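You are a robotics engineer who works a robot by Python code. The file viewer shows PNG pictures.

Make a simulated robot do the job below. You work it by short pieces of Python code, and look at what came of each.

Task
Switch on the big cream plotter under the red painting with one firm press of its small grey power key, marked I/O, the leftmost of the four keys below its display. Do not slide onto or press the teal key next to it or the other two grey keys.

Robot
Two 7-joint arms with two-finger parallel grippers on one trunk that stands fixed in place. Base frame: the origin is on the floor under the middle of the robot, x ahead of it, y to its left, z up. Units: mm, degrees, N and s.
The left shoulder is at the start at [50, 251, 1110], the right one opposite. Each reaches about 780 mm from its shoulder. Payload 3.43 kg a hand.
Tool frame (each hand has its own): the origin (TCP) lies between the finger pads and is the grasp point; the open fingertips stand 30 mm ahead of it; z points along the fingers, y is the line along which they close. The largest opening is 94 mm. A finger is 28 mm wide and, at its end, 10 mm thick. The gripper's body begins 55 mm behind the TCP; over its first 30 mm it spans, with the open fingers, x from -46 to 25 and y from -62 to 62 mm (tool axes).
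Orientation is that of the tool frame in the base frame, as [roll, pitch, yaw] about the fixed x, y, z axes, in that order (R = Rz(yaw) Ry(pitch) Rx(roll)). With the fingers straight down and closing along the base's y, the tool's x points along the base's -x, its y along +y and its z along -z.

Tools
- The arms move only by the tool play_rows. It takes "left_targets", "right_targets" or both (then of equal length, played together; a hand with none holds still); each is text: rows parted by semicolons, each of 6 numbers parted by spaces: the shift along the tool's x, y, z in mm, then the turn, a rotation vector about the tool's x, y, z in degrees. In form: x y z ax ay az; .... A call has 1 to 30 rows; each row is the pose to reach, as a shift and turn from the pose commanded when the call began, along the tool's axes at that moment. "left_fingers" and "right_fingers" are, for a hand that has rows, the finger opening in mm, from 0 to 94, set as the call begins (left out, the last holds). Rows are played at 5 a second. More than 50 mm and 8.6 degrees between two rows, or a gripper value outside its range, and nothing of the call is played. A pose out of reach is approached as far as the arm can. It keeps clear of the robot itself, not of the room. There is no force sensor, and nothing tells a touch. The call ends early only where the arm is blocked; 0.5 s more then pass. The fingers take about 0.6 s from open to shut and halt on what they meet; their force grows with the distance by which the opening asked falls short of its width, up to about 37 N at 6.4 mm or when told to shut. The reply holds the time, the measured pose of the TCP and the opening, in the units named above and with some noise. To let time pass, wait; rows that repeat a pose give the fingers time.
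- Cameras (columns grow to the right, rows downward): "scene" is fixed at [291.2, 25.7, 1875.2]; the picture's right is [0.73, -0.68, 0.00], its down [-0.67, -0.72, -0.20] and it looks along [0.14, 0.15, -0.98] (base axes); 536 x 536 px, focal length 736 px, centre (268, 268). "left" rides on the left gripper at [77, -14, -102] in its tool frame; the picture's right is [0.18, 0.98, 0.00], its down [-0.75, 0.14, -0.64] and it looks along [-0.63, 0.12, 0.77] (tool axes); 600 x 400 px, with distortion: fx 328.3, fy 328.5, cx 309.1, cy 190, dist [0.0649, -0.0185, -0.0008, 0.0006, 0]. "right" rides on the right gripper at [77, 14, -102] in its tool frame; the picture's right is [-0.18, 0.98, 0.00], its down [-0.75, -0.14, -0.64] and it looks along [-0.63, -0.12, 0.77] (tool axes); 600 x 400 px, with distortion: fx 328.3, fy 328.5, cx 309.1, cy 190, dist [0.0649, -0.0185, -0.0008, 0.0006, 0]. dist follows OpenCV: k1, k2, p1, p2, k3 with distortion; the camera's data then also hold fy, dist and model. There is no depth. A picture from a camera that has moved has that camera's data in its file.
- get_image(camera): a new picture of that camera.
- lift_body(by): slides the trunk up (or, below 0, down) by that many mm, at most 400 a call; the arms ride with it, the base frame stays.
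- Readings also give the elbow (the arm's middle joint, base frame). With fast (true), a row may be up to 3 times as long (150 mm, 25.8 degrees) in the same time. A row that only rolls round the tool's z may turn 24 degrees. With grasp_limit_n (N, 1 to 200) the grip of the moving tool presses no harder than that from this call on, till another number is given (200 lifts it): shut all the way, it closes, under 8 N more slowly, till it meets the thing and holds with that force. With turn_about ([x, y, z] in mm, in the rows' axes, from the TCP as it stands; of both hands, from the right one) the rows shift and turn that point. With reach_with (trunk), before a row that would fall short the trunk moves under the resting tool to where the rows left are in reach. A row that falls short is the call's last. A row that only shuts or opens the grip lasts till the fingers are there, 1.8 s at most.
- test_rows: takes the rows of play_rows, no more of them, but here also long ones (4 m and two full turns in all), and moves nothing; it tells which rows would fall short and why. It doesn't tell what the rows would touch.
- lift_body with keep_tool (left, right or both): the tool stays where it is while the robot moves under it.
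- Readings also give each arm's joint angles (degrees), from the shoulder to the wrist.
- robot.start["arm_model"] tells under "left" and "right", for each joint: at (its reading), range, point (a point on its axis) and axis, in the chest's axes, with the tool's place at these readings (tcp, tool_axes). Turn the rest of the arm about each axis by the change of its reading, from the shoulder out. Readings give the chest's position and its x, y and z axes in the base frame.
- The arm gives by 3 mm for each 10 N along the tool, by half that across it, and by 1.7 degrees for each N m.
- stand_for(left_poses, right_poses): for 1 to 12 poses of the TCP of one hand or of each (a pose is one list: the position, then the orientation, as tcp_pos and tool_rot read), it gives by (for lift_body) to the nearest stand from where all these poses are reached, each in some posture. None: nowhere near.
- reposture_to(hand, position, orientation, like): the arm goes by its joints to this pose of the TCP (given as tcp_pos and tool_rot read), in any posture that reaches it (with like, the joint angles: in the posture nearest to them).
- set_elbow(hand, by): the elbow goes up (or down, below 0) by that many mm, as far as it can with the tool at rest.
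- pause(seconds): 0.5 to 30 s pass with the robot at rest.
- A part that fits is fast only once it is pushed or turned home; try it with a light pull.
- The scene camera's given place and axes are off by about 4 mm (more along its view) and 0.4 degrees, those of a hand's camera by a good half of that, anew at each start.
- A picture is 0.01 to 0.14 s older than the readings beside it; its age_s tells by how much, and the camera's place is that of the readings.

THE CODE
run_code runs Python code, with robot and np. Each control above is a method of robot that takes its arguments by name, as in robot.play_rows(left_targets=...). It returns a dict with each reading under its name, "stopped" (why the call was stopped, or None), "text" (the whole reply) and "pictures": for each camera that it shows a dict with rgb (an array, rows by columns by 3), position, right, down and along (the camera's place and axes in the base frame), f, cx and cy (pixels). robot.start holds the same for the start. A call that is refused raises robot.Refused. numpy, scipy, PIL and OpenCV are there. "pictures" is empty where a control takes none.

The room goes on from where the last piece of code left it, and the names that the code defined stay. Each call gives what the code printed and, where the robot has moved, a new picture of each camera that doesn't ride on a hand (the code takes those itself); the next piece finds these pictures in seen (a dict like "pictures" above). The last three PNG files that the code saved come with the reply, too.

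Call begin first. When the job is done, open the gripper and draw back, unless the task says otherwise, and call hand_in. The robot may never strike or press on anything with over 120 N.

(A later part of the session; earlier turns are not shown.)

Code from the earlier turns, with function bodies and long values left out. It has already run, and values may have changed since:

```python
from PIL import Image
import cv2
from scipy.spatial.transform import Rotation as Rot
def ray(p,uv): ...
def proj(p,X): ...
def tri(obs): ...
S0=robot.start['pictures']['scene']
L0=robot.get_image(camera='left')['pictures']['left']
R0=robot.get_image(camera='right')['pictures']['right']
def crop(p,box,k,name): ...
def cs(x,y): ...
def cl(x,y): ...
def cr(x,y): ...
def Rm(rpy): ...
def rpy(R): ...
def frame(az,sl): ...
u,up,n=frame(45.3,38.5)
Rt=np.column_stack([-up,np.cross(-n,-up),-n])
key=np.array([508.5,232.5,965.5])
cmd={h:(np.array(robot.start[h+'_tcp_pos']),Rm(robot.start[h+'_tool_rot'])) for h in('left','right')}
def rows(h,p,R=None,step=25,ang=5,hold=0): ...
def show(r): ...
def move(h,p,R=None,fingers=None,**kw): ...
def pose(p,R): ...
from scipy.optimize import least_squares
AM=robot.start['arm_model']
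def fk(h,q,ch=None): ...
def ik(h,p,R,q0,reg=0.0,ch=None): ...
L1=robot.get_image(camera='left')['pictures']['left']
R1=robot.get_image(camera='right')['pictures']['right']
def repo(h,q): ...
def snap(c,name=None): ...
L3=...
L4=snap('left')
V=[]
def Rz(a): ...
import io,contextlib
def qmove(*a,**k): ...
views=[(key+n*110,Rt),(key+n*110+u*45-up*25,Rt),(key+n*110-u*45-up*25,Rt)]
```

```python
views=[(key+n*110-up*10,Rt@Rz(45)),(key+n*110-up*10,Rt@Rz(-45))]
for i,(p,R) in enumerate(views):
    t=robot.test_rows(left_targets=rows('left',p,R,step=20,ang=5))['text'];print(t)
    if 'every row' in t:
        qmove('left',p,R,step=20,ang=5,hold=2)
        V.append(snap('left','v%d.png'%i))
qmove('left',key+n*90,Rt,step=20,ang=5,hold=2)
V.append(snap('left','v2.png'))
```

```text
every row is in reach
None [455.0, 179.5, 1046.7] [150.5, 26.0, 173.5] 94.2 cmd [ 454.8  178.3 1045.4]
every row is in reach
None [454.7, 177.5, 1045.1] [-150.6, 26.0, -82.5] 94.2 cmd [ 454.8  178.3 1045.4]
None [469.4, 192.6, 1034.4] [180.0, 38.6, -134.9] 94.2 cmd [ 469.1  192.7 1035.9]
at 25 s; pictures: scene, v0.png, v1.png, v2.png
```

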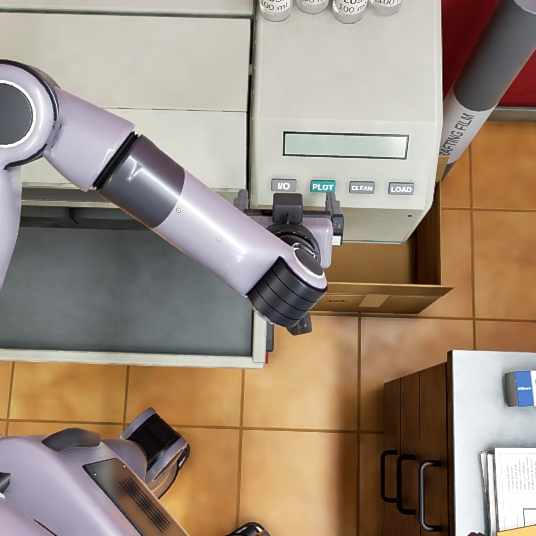

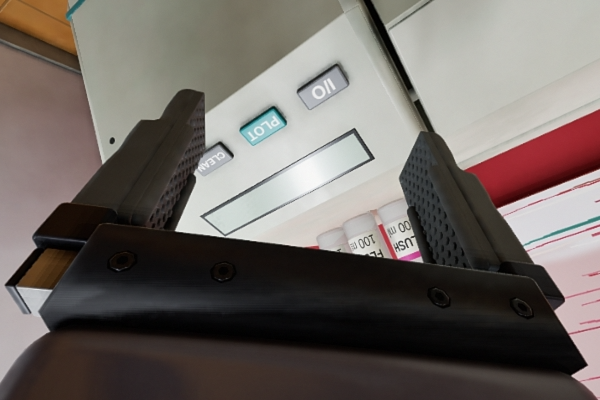

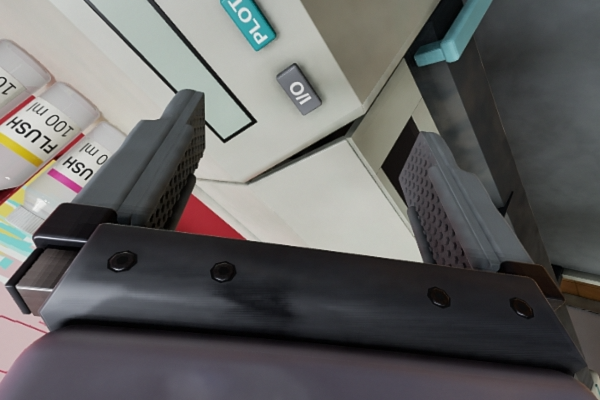

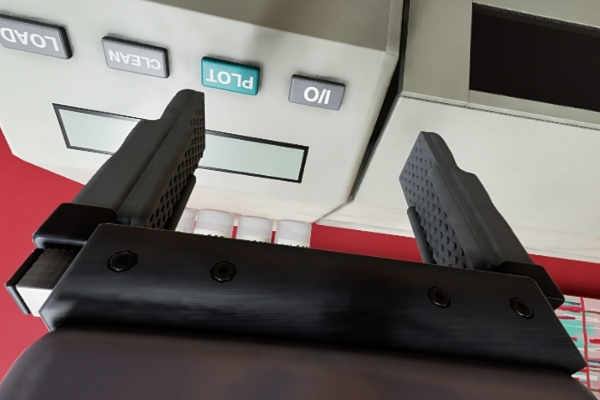

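```python
ALL=[L0,L1,L3,L4]+V
def projN(p,X):
    v=X-p['position']
    c=np.stack([v@p['right'],v@p['down'],v@p['along']],-1)
    x,y=c[...,0]/c[...,2],c[...,1]/c[...,2]
    if 'dist' in p:
        k1,k2,p1,p2,k3=p['dist'];r2=x*x+y*y;f=1+k1*r2+k2*r2*r2
        x,y=x*f+2*p1*x*y+p2*(r2+2*x*x),y*f+p1*(r2+2*y*y)+2*p2*x*y
    return np.stack([p['cx']+p['f']*x,p['cy']+p.get('fy',p['f'])*y],-1)
def rect(p,o,u,up,ext=(-45,185,-30,85),k=4):
    a=np.arange(ext[0]*k,ext[1]*k)/k;b=np.arange(ext[3]*k,ext[2]*k,-1)/k
    A,B=np.meshgrid(a,b);X=o+A[...,None]*u+B[...,None]*up
    uv=projN(p,X).astype(np.float32)
    return cv2.remap(p['rgb'],uv[...,0],uv[...,1],cv2.INTER_CUBIC)
RC=[rect(p,key,u,up) for p in ALL]
im=np.vstack([np.hstack(RC[i:i+2]) for i in range(0,10,2)])
Image.fromarray(im).resize((im.shape[1]*2//3,im.shape[0]*2//3)).save('a.png')
Image.fromarray(RC[-1]).save('b.png')
```

```text
at 25 s; pictures: a.png, b.png
```

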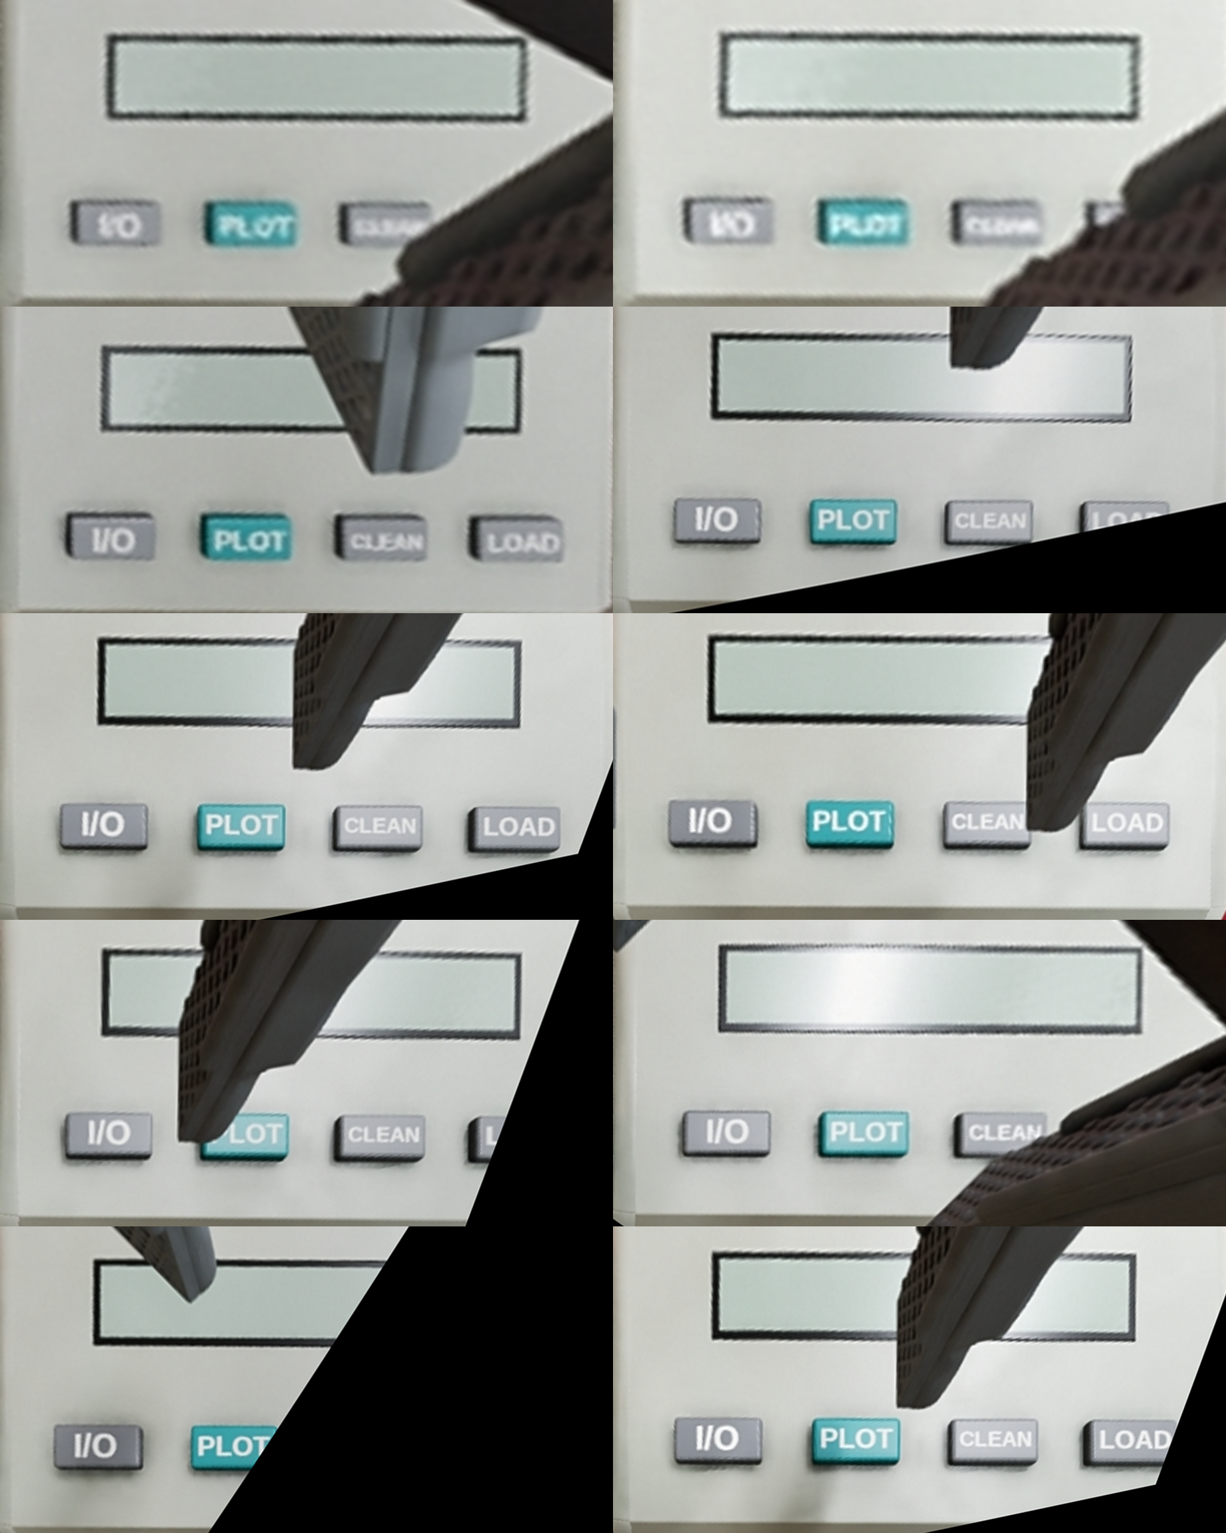

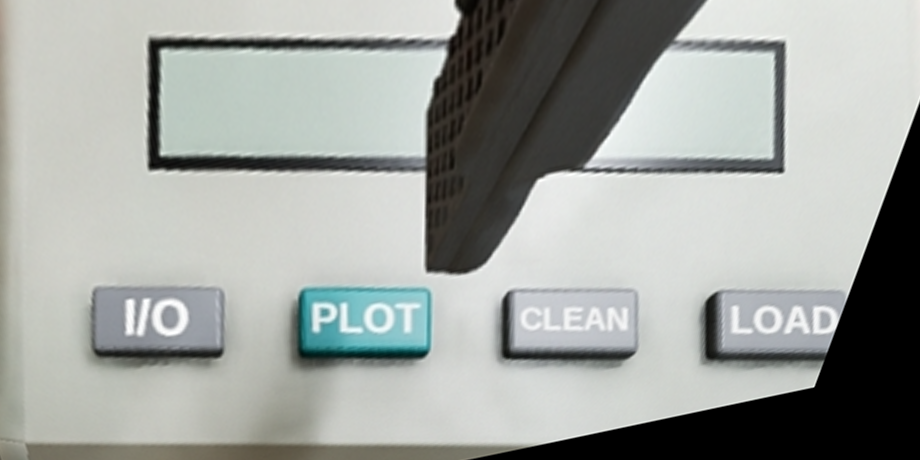

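```python
ref=RC[-1]
feat={'io':((157,318),(40,22)),'plot':((365,318),(55,20)),'clean':((574,319),(55,18)),'dTL':((160,48),(22,20)),'dBL':((160,158),(22,22)),'dTR':((775,50),(22,20)),'dBR':((775,160),(22,22))}
def g(im): return cv2.GaussianBlur(im[...,0].astype(np.float32),(0,0),1.5)
obs=[]
for i,(p,rc) in enumerate(zip(ALL,RC)):
    out=[]
    for k,((x,y),(w,h)) in feat.items():
        T=g(ref)[y-h:y+h+1,x-w:x+w+1]
        m=26;x0,y0=max(0,x-w-m),max(0,y-h-m)
        I=g(rc)[y0:y+h+m+1,x0:x+w+m+1]
        res=cv2.matchTemplate(I,T,cv2.TM_CCOEFF_NORMED);_,mv,_,ml=cv2.minMaxLoc(res)
        X,Y=x0+ml[0]+w,y0+ml[1]+h
        out.append('%s(%d,%d %.2f)'%(k,X-x,Y-y,mv))
        if mv>0.8:
            W=key+(X/4-45)*u+(85-Y/4)*up
            obs.append((i,k,projN(p,W)))
    print(i,' '.join(out))
names=list(feat)
def corr(p,c):
    Rc=np.column_stack([p['right'],p['down'],p['along']])
    R2=Rc@Rot.from_rotvec(c[3:6],degrees=True).as_matrix()
    q=dict(p);q['position']=p['position']+Rc@c[:3];q['right'],q['down'],q['along']=R2.T
    return q
def res(x):
    c=x[:6];Pts=x[6:].reshape(-1,3);cams=[corr(p,c) for p in ALL]
    r=[(projN(cams[i],Pts[names.index(k)])-uv)/0.5 for i,k,uv in obs]
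    return np.r_[np.concatenate(r),c[:3]/2.5,c[3:]/0.3]
x0=np.r_[np.zeros(6),np.concatenate([key+(x/4-45)*u+(85-y/4)*up for (x,y),_ in feat.values()])]
s=least_squares(res,x0,loss='soft_l1')
cL=s.x[:6];Pts=dict(zip(names,s.x[6:].reshape(-1,3)))
print(np.round(cL,2),'rms px',np.sqrt(np.mean((s.fun[:-6]*.5)**2)))
cov=np.linalg.inv(s.jac.T@s.jac);print(np.round(np.sqrt(np.diag(cov))[:9],2))
for k,v in Pts.items(): print(k,np.round(v,1),np.round([(v-key)@u,(v-key)@up,(v-key)@n],1))
```

```text
0 io(24,21 0.82) plot(18,22 0.72) clean(11,22 0.62) dTL(13,14 0.97) dBL(12,11 0.96) dTR(4,16 0.70) dBR(6,11 0.95)
1 io(23,19 0.80) plot(16,20 0.71) clean(11,20 0.71) dTL(13,11 0.96) dBL(11,8 0.96) dTR(4,13 0.93) dBR(4,9 0.95)
2 io(15,26 0.40) plot(26,-24 0.42) clean(-13,-21 0.39) dTL(4,21 0.98) dBL(3,19 0.96) dTR(-2,22 0.96) dBR(-2,19 0.96)
3 io(-1,1 0.98) plot(-4,2 0.92) clean(-8,2 0.95) dTL(-1,1 0.99) dBL(-1,0 0.99) dTR(-5,2 0.97) dBR(-6,2 0.98)
4 io(-2,-1 0.99) plot(-3,-1 0.96) clean(-4,0 0.99) dTL(-2,-2 0.99) dBL(-2,-2 1.00) dTR(-3,0 0.99) dBR(-3,0 1.00)
5 io(-10,-7 0.98) plot(-11,-6 0.91) clean(-11,-6 0.91) dTL(-6,-6 0.99) dBL(-6,-5 0.99) dTR(26,-9 0.26) dBR(-18,-26 0.56)
6 io(8,2 0.98) plot(4,16 0.39) clean(2,3 0.98) dTL(4,6 0.99) dBL(4,5 0.99) dTR(-2,8 0.99) dBR(-3,7 0.99)
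7 io(16,0 0.99) plot(15,0 0.84) clean(14,0 0.73) dTL(10,-1 0.99) dBL(10,-1 0.99) dTR(8,1 0.64) dBR(10,-1 0.98)
8 io(-13,12 0.98) plot(-15,12 0.81) clean(-26,-26 0.00) dTL(-9,11 0.99) dBL(-9,9 0.99) dTR(-26,-26 0.00) dBR(-26,-26 0.00)
9 io(0,0 1.00) plot(0,0 1.00) clean(0,0 1.00) dTL(0,0 1.00) dBL(0,0 1.00) dTR(0,0 1.00) dBR(0,0 1.00)
[ 0.4   0.04 -1.45  0.32 -0.14 -0.68] rms px 0.4726618296936936
[0.4  0.57 0.64 0.08 0.06 0.16 0.48 0.5  0.59]
io [501.6 231.1 972.9] [-3.9  0.   9.4]
plot [536.5 196.1 973.7] [45.5  0.3 10.3]
clean [572.6 161.3 973.7] [95.7  0.7  9.9]
dTL [ 540.8  271.  1011.5] [-4.1 67.9  4.8]
dBL [526.3 256.1 994.8] [-3.9 41.1  4.7]
dTR [ 648.4  165.2 1012.7] [146.8  68.9   5.4]
dBR [634.3 150.2 995.6] [147.3  42.2   4.8]
at 25 s; pictures: none, as the robot has not moved
```

```python
key0=key.copy()
key=Pts['io']+0.3*u+0.3*n
r=qmove('left',key+n*80,Rt,fingers=0,hold=6)
L5=snap('left')
c5=corr(L5,cL)
tcp=np.array(L5['r']['left_tcp_pos']);Rn=Rm(L5['r']['left_tool_rot'])
K=5;box=(240,50,400,230)
im=np.array(Image.fromarray(L5['rgb']).crop(box).resize(((box[2]-box[0])*K,(box[3]-box[1])*K),Image.BICUBIC))
def mark(im,p,X,box,K,col=(255,0,0)):
    uv=projN(p,np.array(X,float));cv2.circle(im,(int((uv[0]+.5-box[0])*K),int((uv[1]+.5-box[1])*K)),3,col,-1)
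for x in(-14,-7,0,7,14):
    for y in(-10,0,10): mark(im,c5,tcp+Rn@[x,y,30],box,K)
mark(im,c5,key,box,K,(0,255,0))
Image.fromarray(im).save('a.png')
```

```text
None [465.5, 196.4, 1036.1] [180.0, 38.6, -134.9] 0.1 cmd [ 466.7  195.3 1035.7]
Traceback (most recent call last):
  File "code19", line 7, in <module>
    tcp=np.array(L5['r']['left_tcp_pos']);Rn=Rm(L5['r']['left_tool_rot'])
                 ~~~~~~~^^^^^^^^^^^^^^^^
KeyError: 'left_tcp_pos'
at 26 s; pictures: scene, left.png
```

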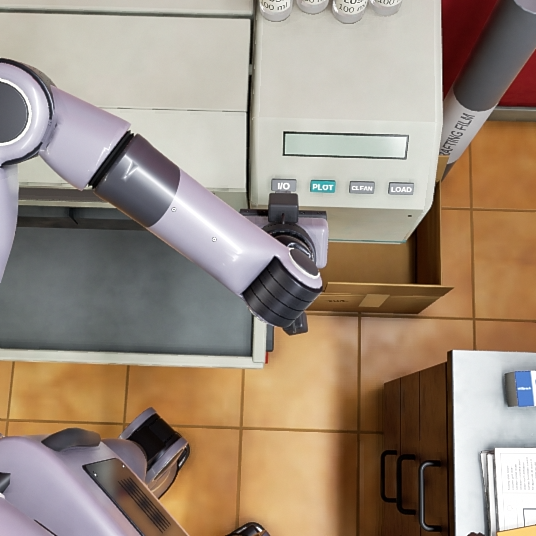

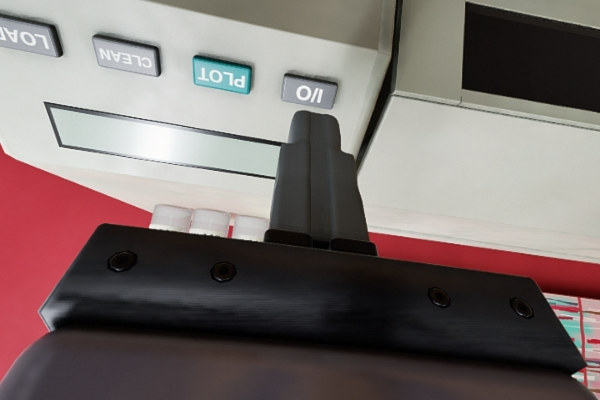

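```python
tcp=np.array(r['left_tcp_pos']);Rn=Rm(r['left_tool_rot'])
K=5;box=(240,50,400,230)
def zoom(p,box,K): return np.array(Image.fromarray(p['rgb']).crop(box).resize(((box[2]-box[0])*K,(box[3]-box[1])*K),Image.BICUBIC))
im=zoom(L5,box,K)
def mark(im,p,X,box,K,col=(255,0,0)):
    uv=projN(p,np.array(X,float));cv2.circle(im,(int((uv[0]+.5-box[0])*K),int((uv[1]+.5-box[1])*K)),3,col,-1)
for x in(-14,-7,0,7,14):
    for y in(-10,0,10): mark(im,c5,tcp+Rn@[x,y,30],box,K)
mark(im,c5,key,box,K,(0,255,0))
Image.fromarray(im).save('a.png')
print(Rn.T@(c5['position']-tcp))
# observer poses of the right hand
camR_t=np.array([77,14,-102.])
dirT=np.array([-0.40,-0.075,0.91]);dirT/=np.linalg.norm(dirT)
cands=[]
for (du,dn,dup) in ((300,110,-30),(280,150,-80),(250,150,-150),(330,90,0)):
    C=key+u*du+n*dn+up*dup
    d=(key+n*10-C);d/=np.linalg.norm(d)
    Ra=Rot.align_vectors([d],[dirT])[0].as_matrix()
    for a in range(0,360,30):
        R=Rot.from_rotvec(d*np.radians(a)).as_matrix()@Ra
        p=C-R@camR_t
        q,e=ik('right',p,R,np.array(r['right_joint angles']),0.02)
        lo,hi=np.array(AM['right']['range']).T
        ang=np.degrees(Rot.from_matrix(cmd['right'][1].T@R).magnitude())
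        if e<1 and ang<120: print((du,dn,dup),a,np.round(p),np.round(R[:,2],2),np.round(q),round(ang)); cands.append((p,R,q))
```

```text
[  77.61780152  -14.20427046 -103.15689458]
(250, 150, -150) 120 [ 522.   31. 1020.] [-0.16  0.88 -0.45] [ 108.    4. -147.   63. -142.  -57. -116.] 114
at 26 s; pictures: a.png
```

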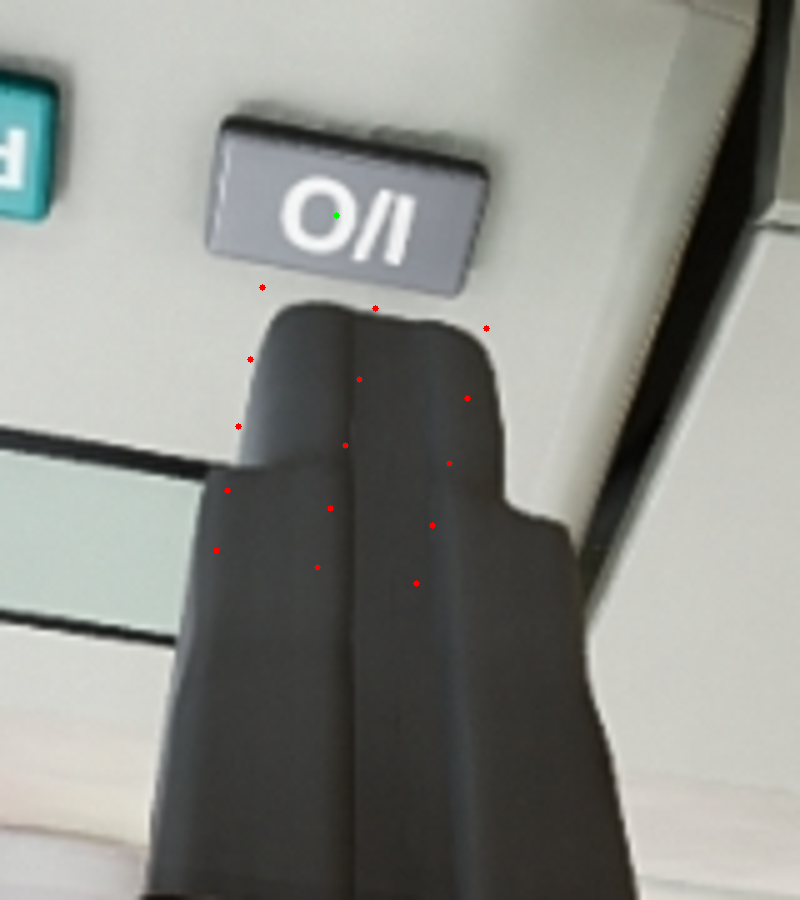

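```python
print('desk corner',tri([(S0,(448.5,350.5)),(R0,(298,141)),(R1,(377,90))]))
qR=np.array(r['right_joint angles'])
lo,hi=np.array(AM['right']['range']).T
Rc_t=np.column_stack([[-0.18,0.98,0],[-0.75,-0.14,-0.64],[-0.63,-0.12,0.77]])
def f(q,Cw):
    p,R,pts=fk('right',q);C=p+R@camR_t
    c=(R@Rc_t).T@(key-C);uv=np.array([309+328*c[0]/c[2],190+328*c[1]/c[2]])
    return np.r_[(C-Cw)/10,(uv-[310,130])/15,(q-qR)/40]
for Cw in ([520,-110,1080],[540,-110,1030],[480,-110,1050]):
    s=least_squares(f,np.clip(qR,lo+13,hi-13),bounds=(lo+12,hi-12),args=(np.array(Cw),))
    p,R,pts=fk('right',s.x)
    print(Cw,np.round(s.x),np.round(p),np.round(R[:,2],2),np.round(R[:,0],2),np.round(s.fun[:5],1),np.round(pts[3]),np.round(pts[5]))
    print(robot.test_rows(right_targets=rows('right',p,R,step=25,ang=5))['text'])
    cands.append((p,R,s.x))
```

```text
desk corner (array([565.27167899, -85.12321982, 742.38394035]), [array([-0.7, -1.7]), array([-0.5,  1.6]), array([-0.7, -2. ])])
[520, -110, 1080] [  66.   15.  -79.   47.   -6.   75. -138.] [ 520.    6. 1027.] [-0.24  0.96  0.17] [-0.48 -0.27  0.84] [-0.  -0.   0.1  0.1 -0.1] [ 320. -308. 1065.] [ 566. -175.  995.]
every row is in reach
[540, -110, 1030] [  58.   12.  -77.   43.    3.   74. -126.] [525.  11. 992.] [-0.09  0.94  0.34] [-0.11 -0.35  0.93] [-0.  -0.   0.1  0.1 -0.1] [ 304. -294. 1029.] [ 543. -167.  928.]
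every row is in reach
[480, -110, 1050] [  63.   15.  -77.   50.  -12.   76. -160.] [ 500.   10. 1010.] [-0.3   0.95  0.14] [-0.76 -0.32  0.57] [-0.  -0.   0.2  0.1 -0. ] [ 314. -311. 1053.] [ 556. -170.  984.]
every row is in reach
at 26 s; pictures: scene
```

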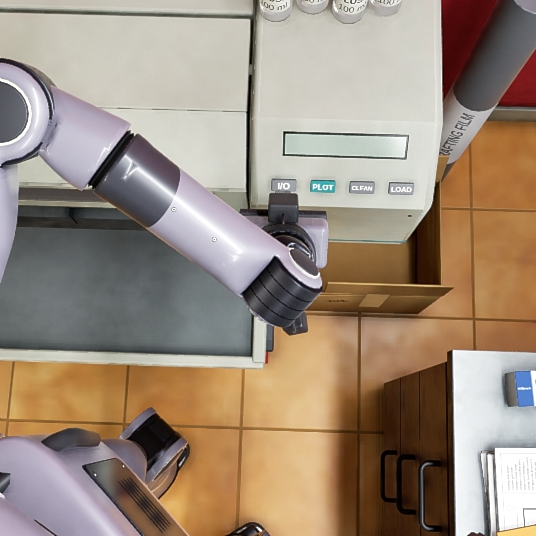

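```python
def rel(r):
    t=np.array(r['left_tcp_pos'])+Rm(r['left_tool_rot'])@[0,0,30]-key
    return np.round([t@u,t@up,t@n],2)
def look(r,name='a.png'):
    p=snap('left');c=corr(p,cL);box=(220,60,420,240);K=5
    im=zoom(p,box,K)
    for a in(-16,16):
        for b in(-8,8): mark(im,c,key+a*u+b*up,box,K,(0,255,0))
    Image.fromarray(im).save(name);print('tip rel key (u,up,n)',rel(r));return p
r=qmove('left',key+n*42,Rt,step=6,hold=3)
L6=look(r)
```

```text
None [483.2, 212.5, 1006.0] [180.0, 38.6, -134.9] 0.1 cmd [ 483.3  212.2 1006. ]
tip rel key (u,up,n) [-0.26  0.18 11.9 ]
at 29 s; pictures: scene, left.png, a.png
```

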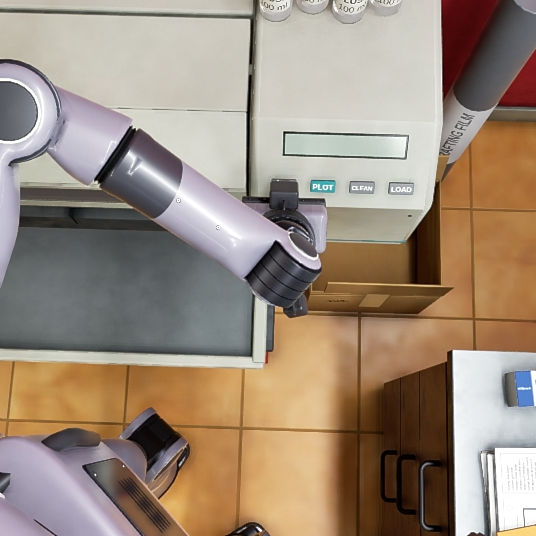

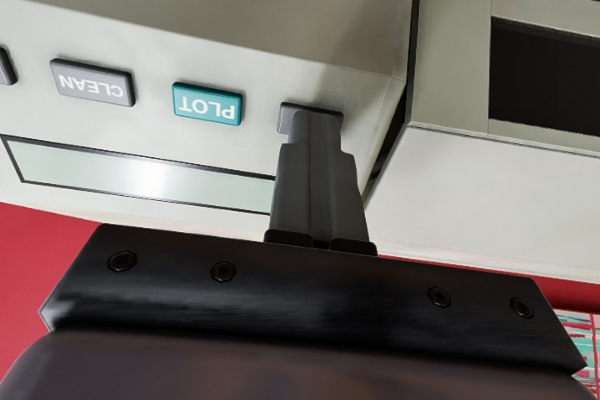

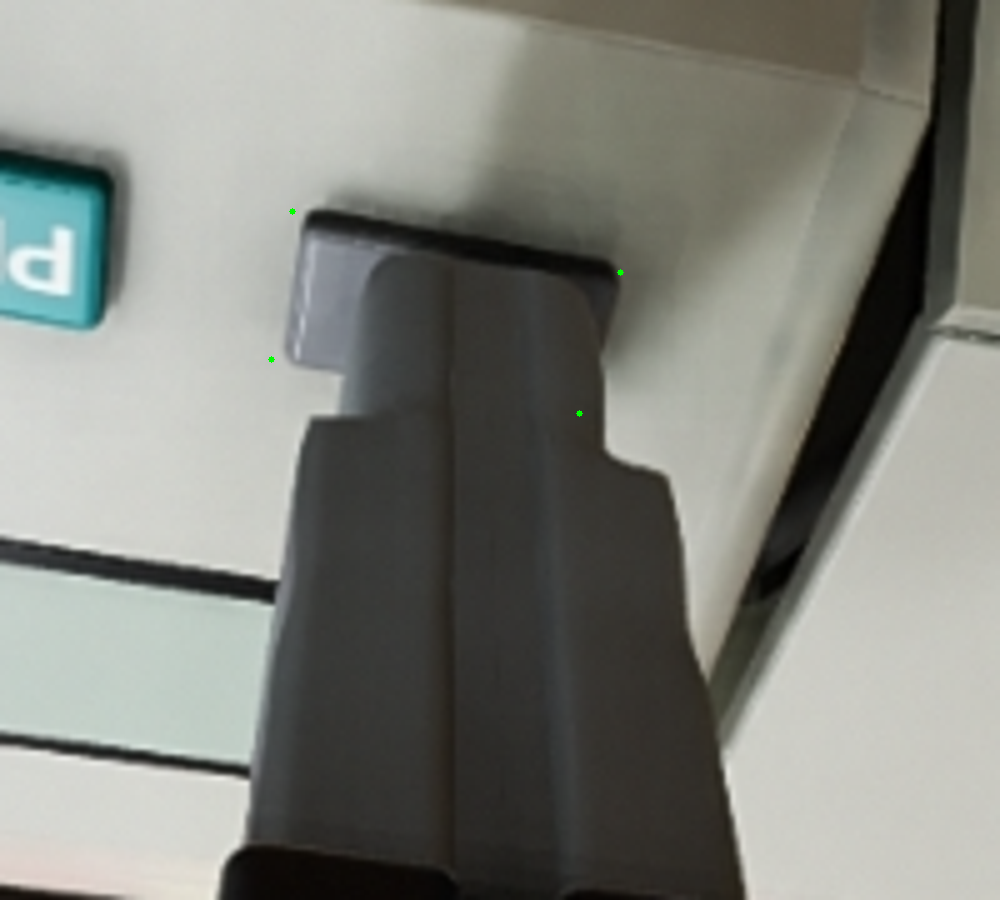

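```python
aim=key-0.3*u
r=qmove('left',aim+n*24,Rt,step=2,hold=1)
L7=look(r)
```

```text
None [490.5, 220.4, 992.3] [-179.9, 38.6, -134.9] 0.1 cmd [491.  220.3 991.9]
tip rel key (u,up,n) [-0.58  0.06 -5.52]
at 31 s; pictures: scene, left.png, a.png
```

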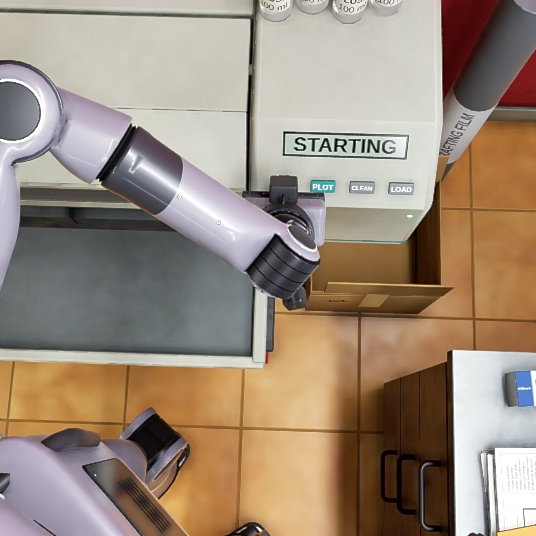

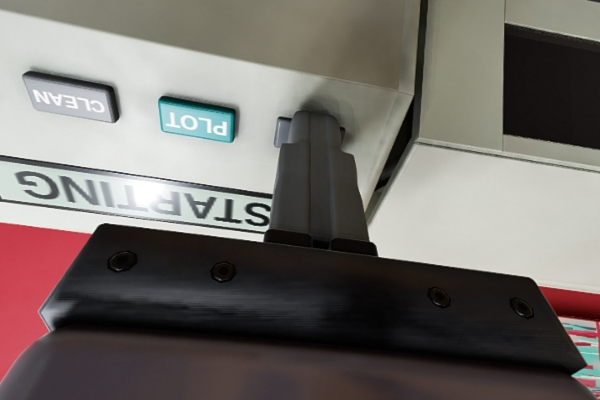

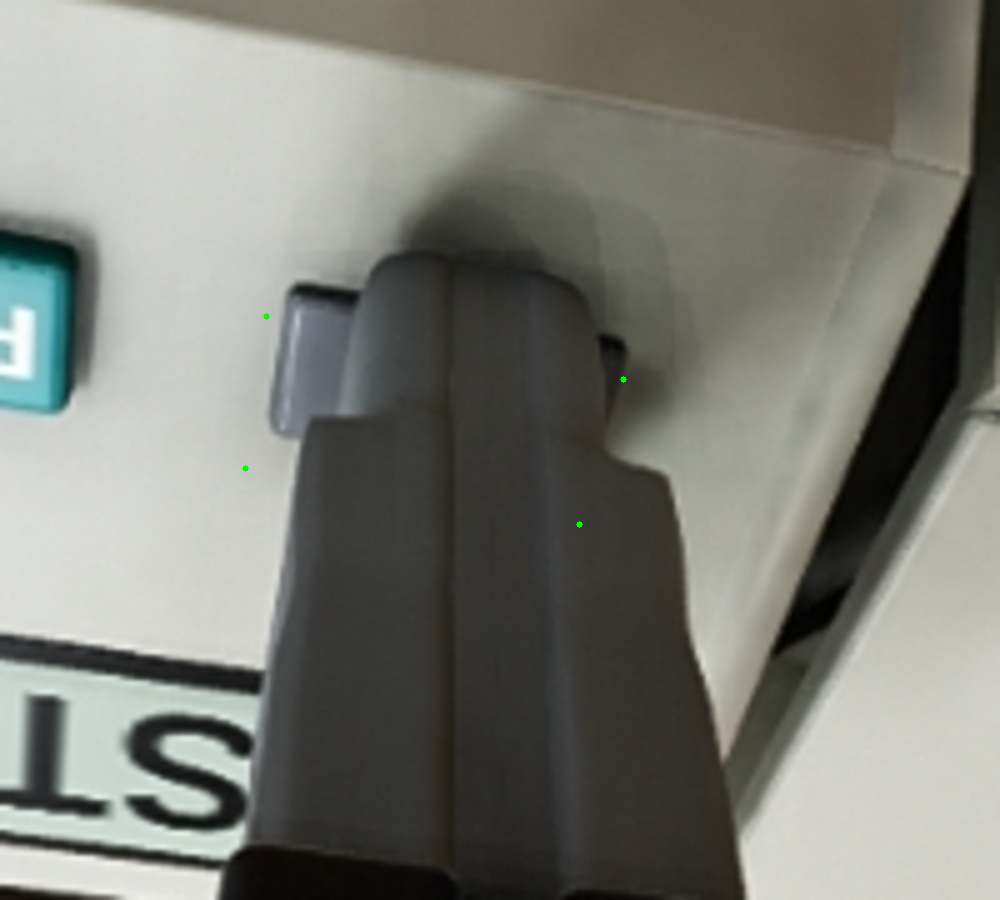

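```python
r=qmove('left',aim+n*60,Rt,step=12)
r=qmove('left',aim+n*170,Rt,step=25)
r=qmove('left',aim+n*190,Rt,fingers=94,hold=4)
r=robot.pause(seconds=10);print(r['clock'])
L8=snap('left')
```

```text
None [475.6, 202.2, 1019.9] [-179.9, 38.6, -134.9] 0.1 cmd [ 475.2  204.4 1020.1]
None [427.9, 154.6, 1106.7] [-179.9, 38.6, -134.9] 0.1 cmd [ 427.1  155.7 1106.2]
None [418.6, 147.7, 1120.7] [-179.9, 38.6, -134.9] 93.6 cmd [ 418.3  146.9 1121.8]
44.4
at 44 s; pictures: scene, left.png
```

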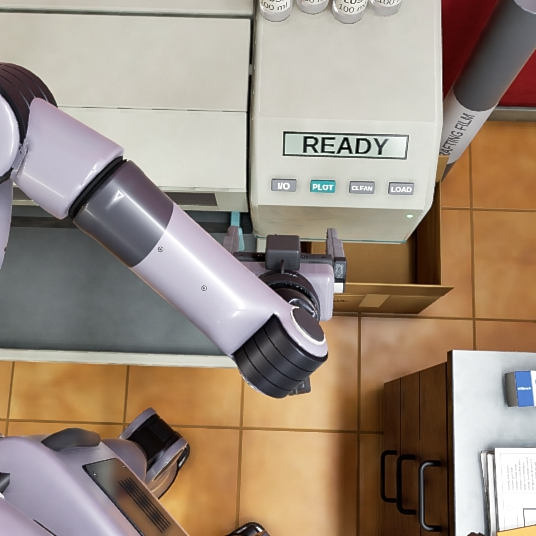

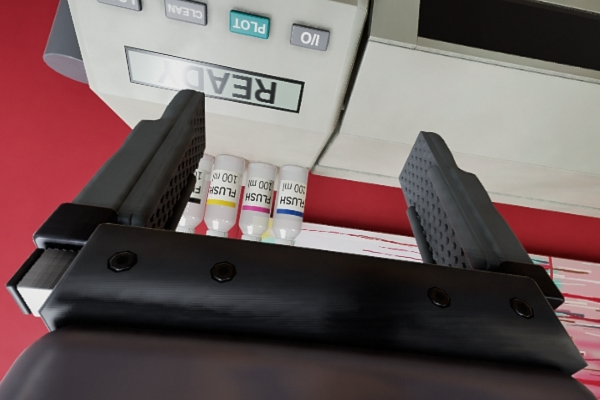

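Request:
hand_in()

```text
Handed in.
```

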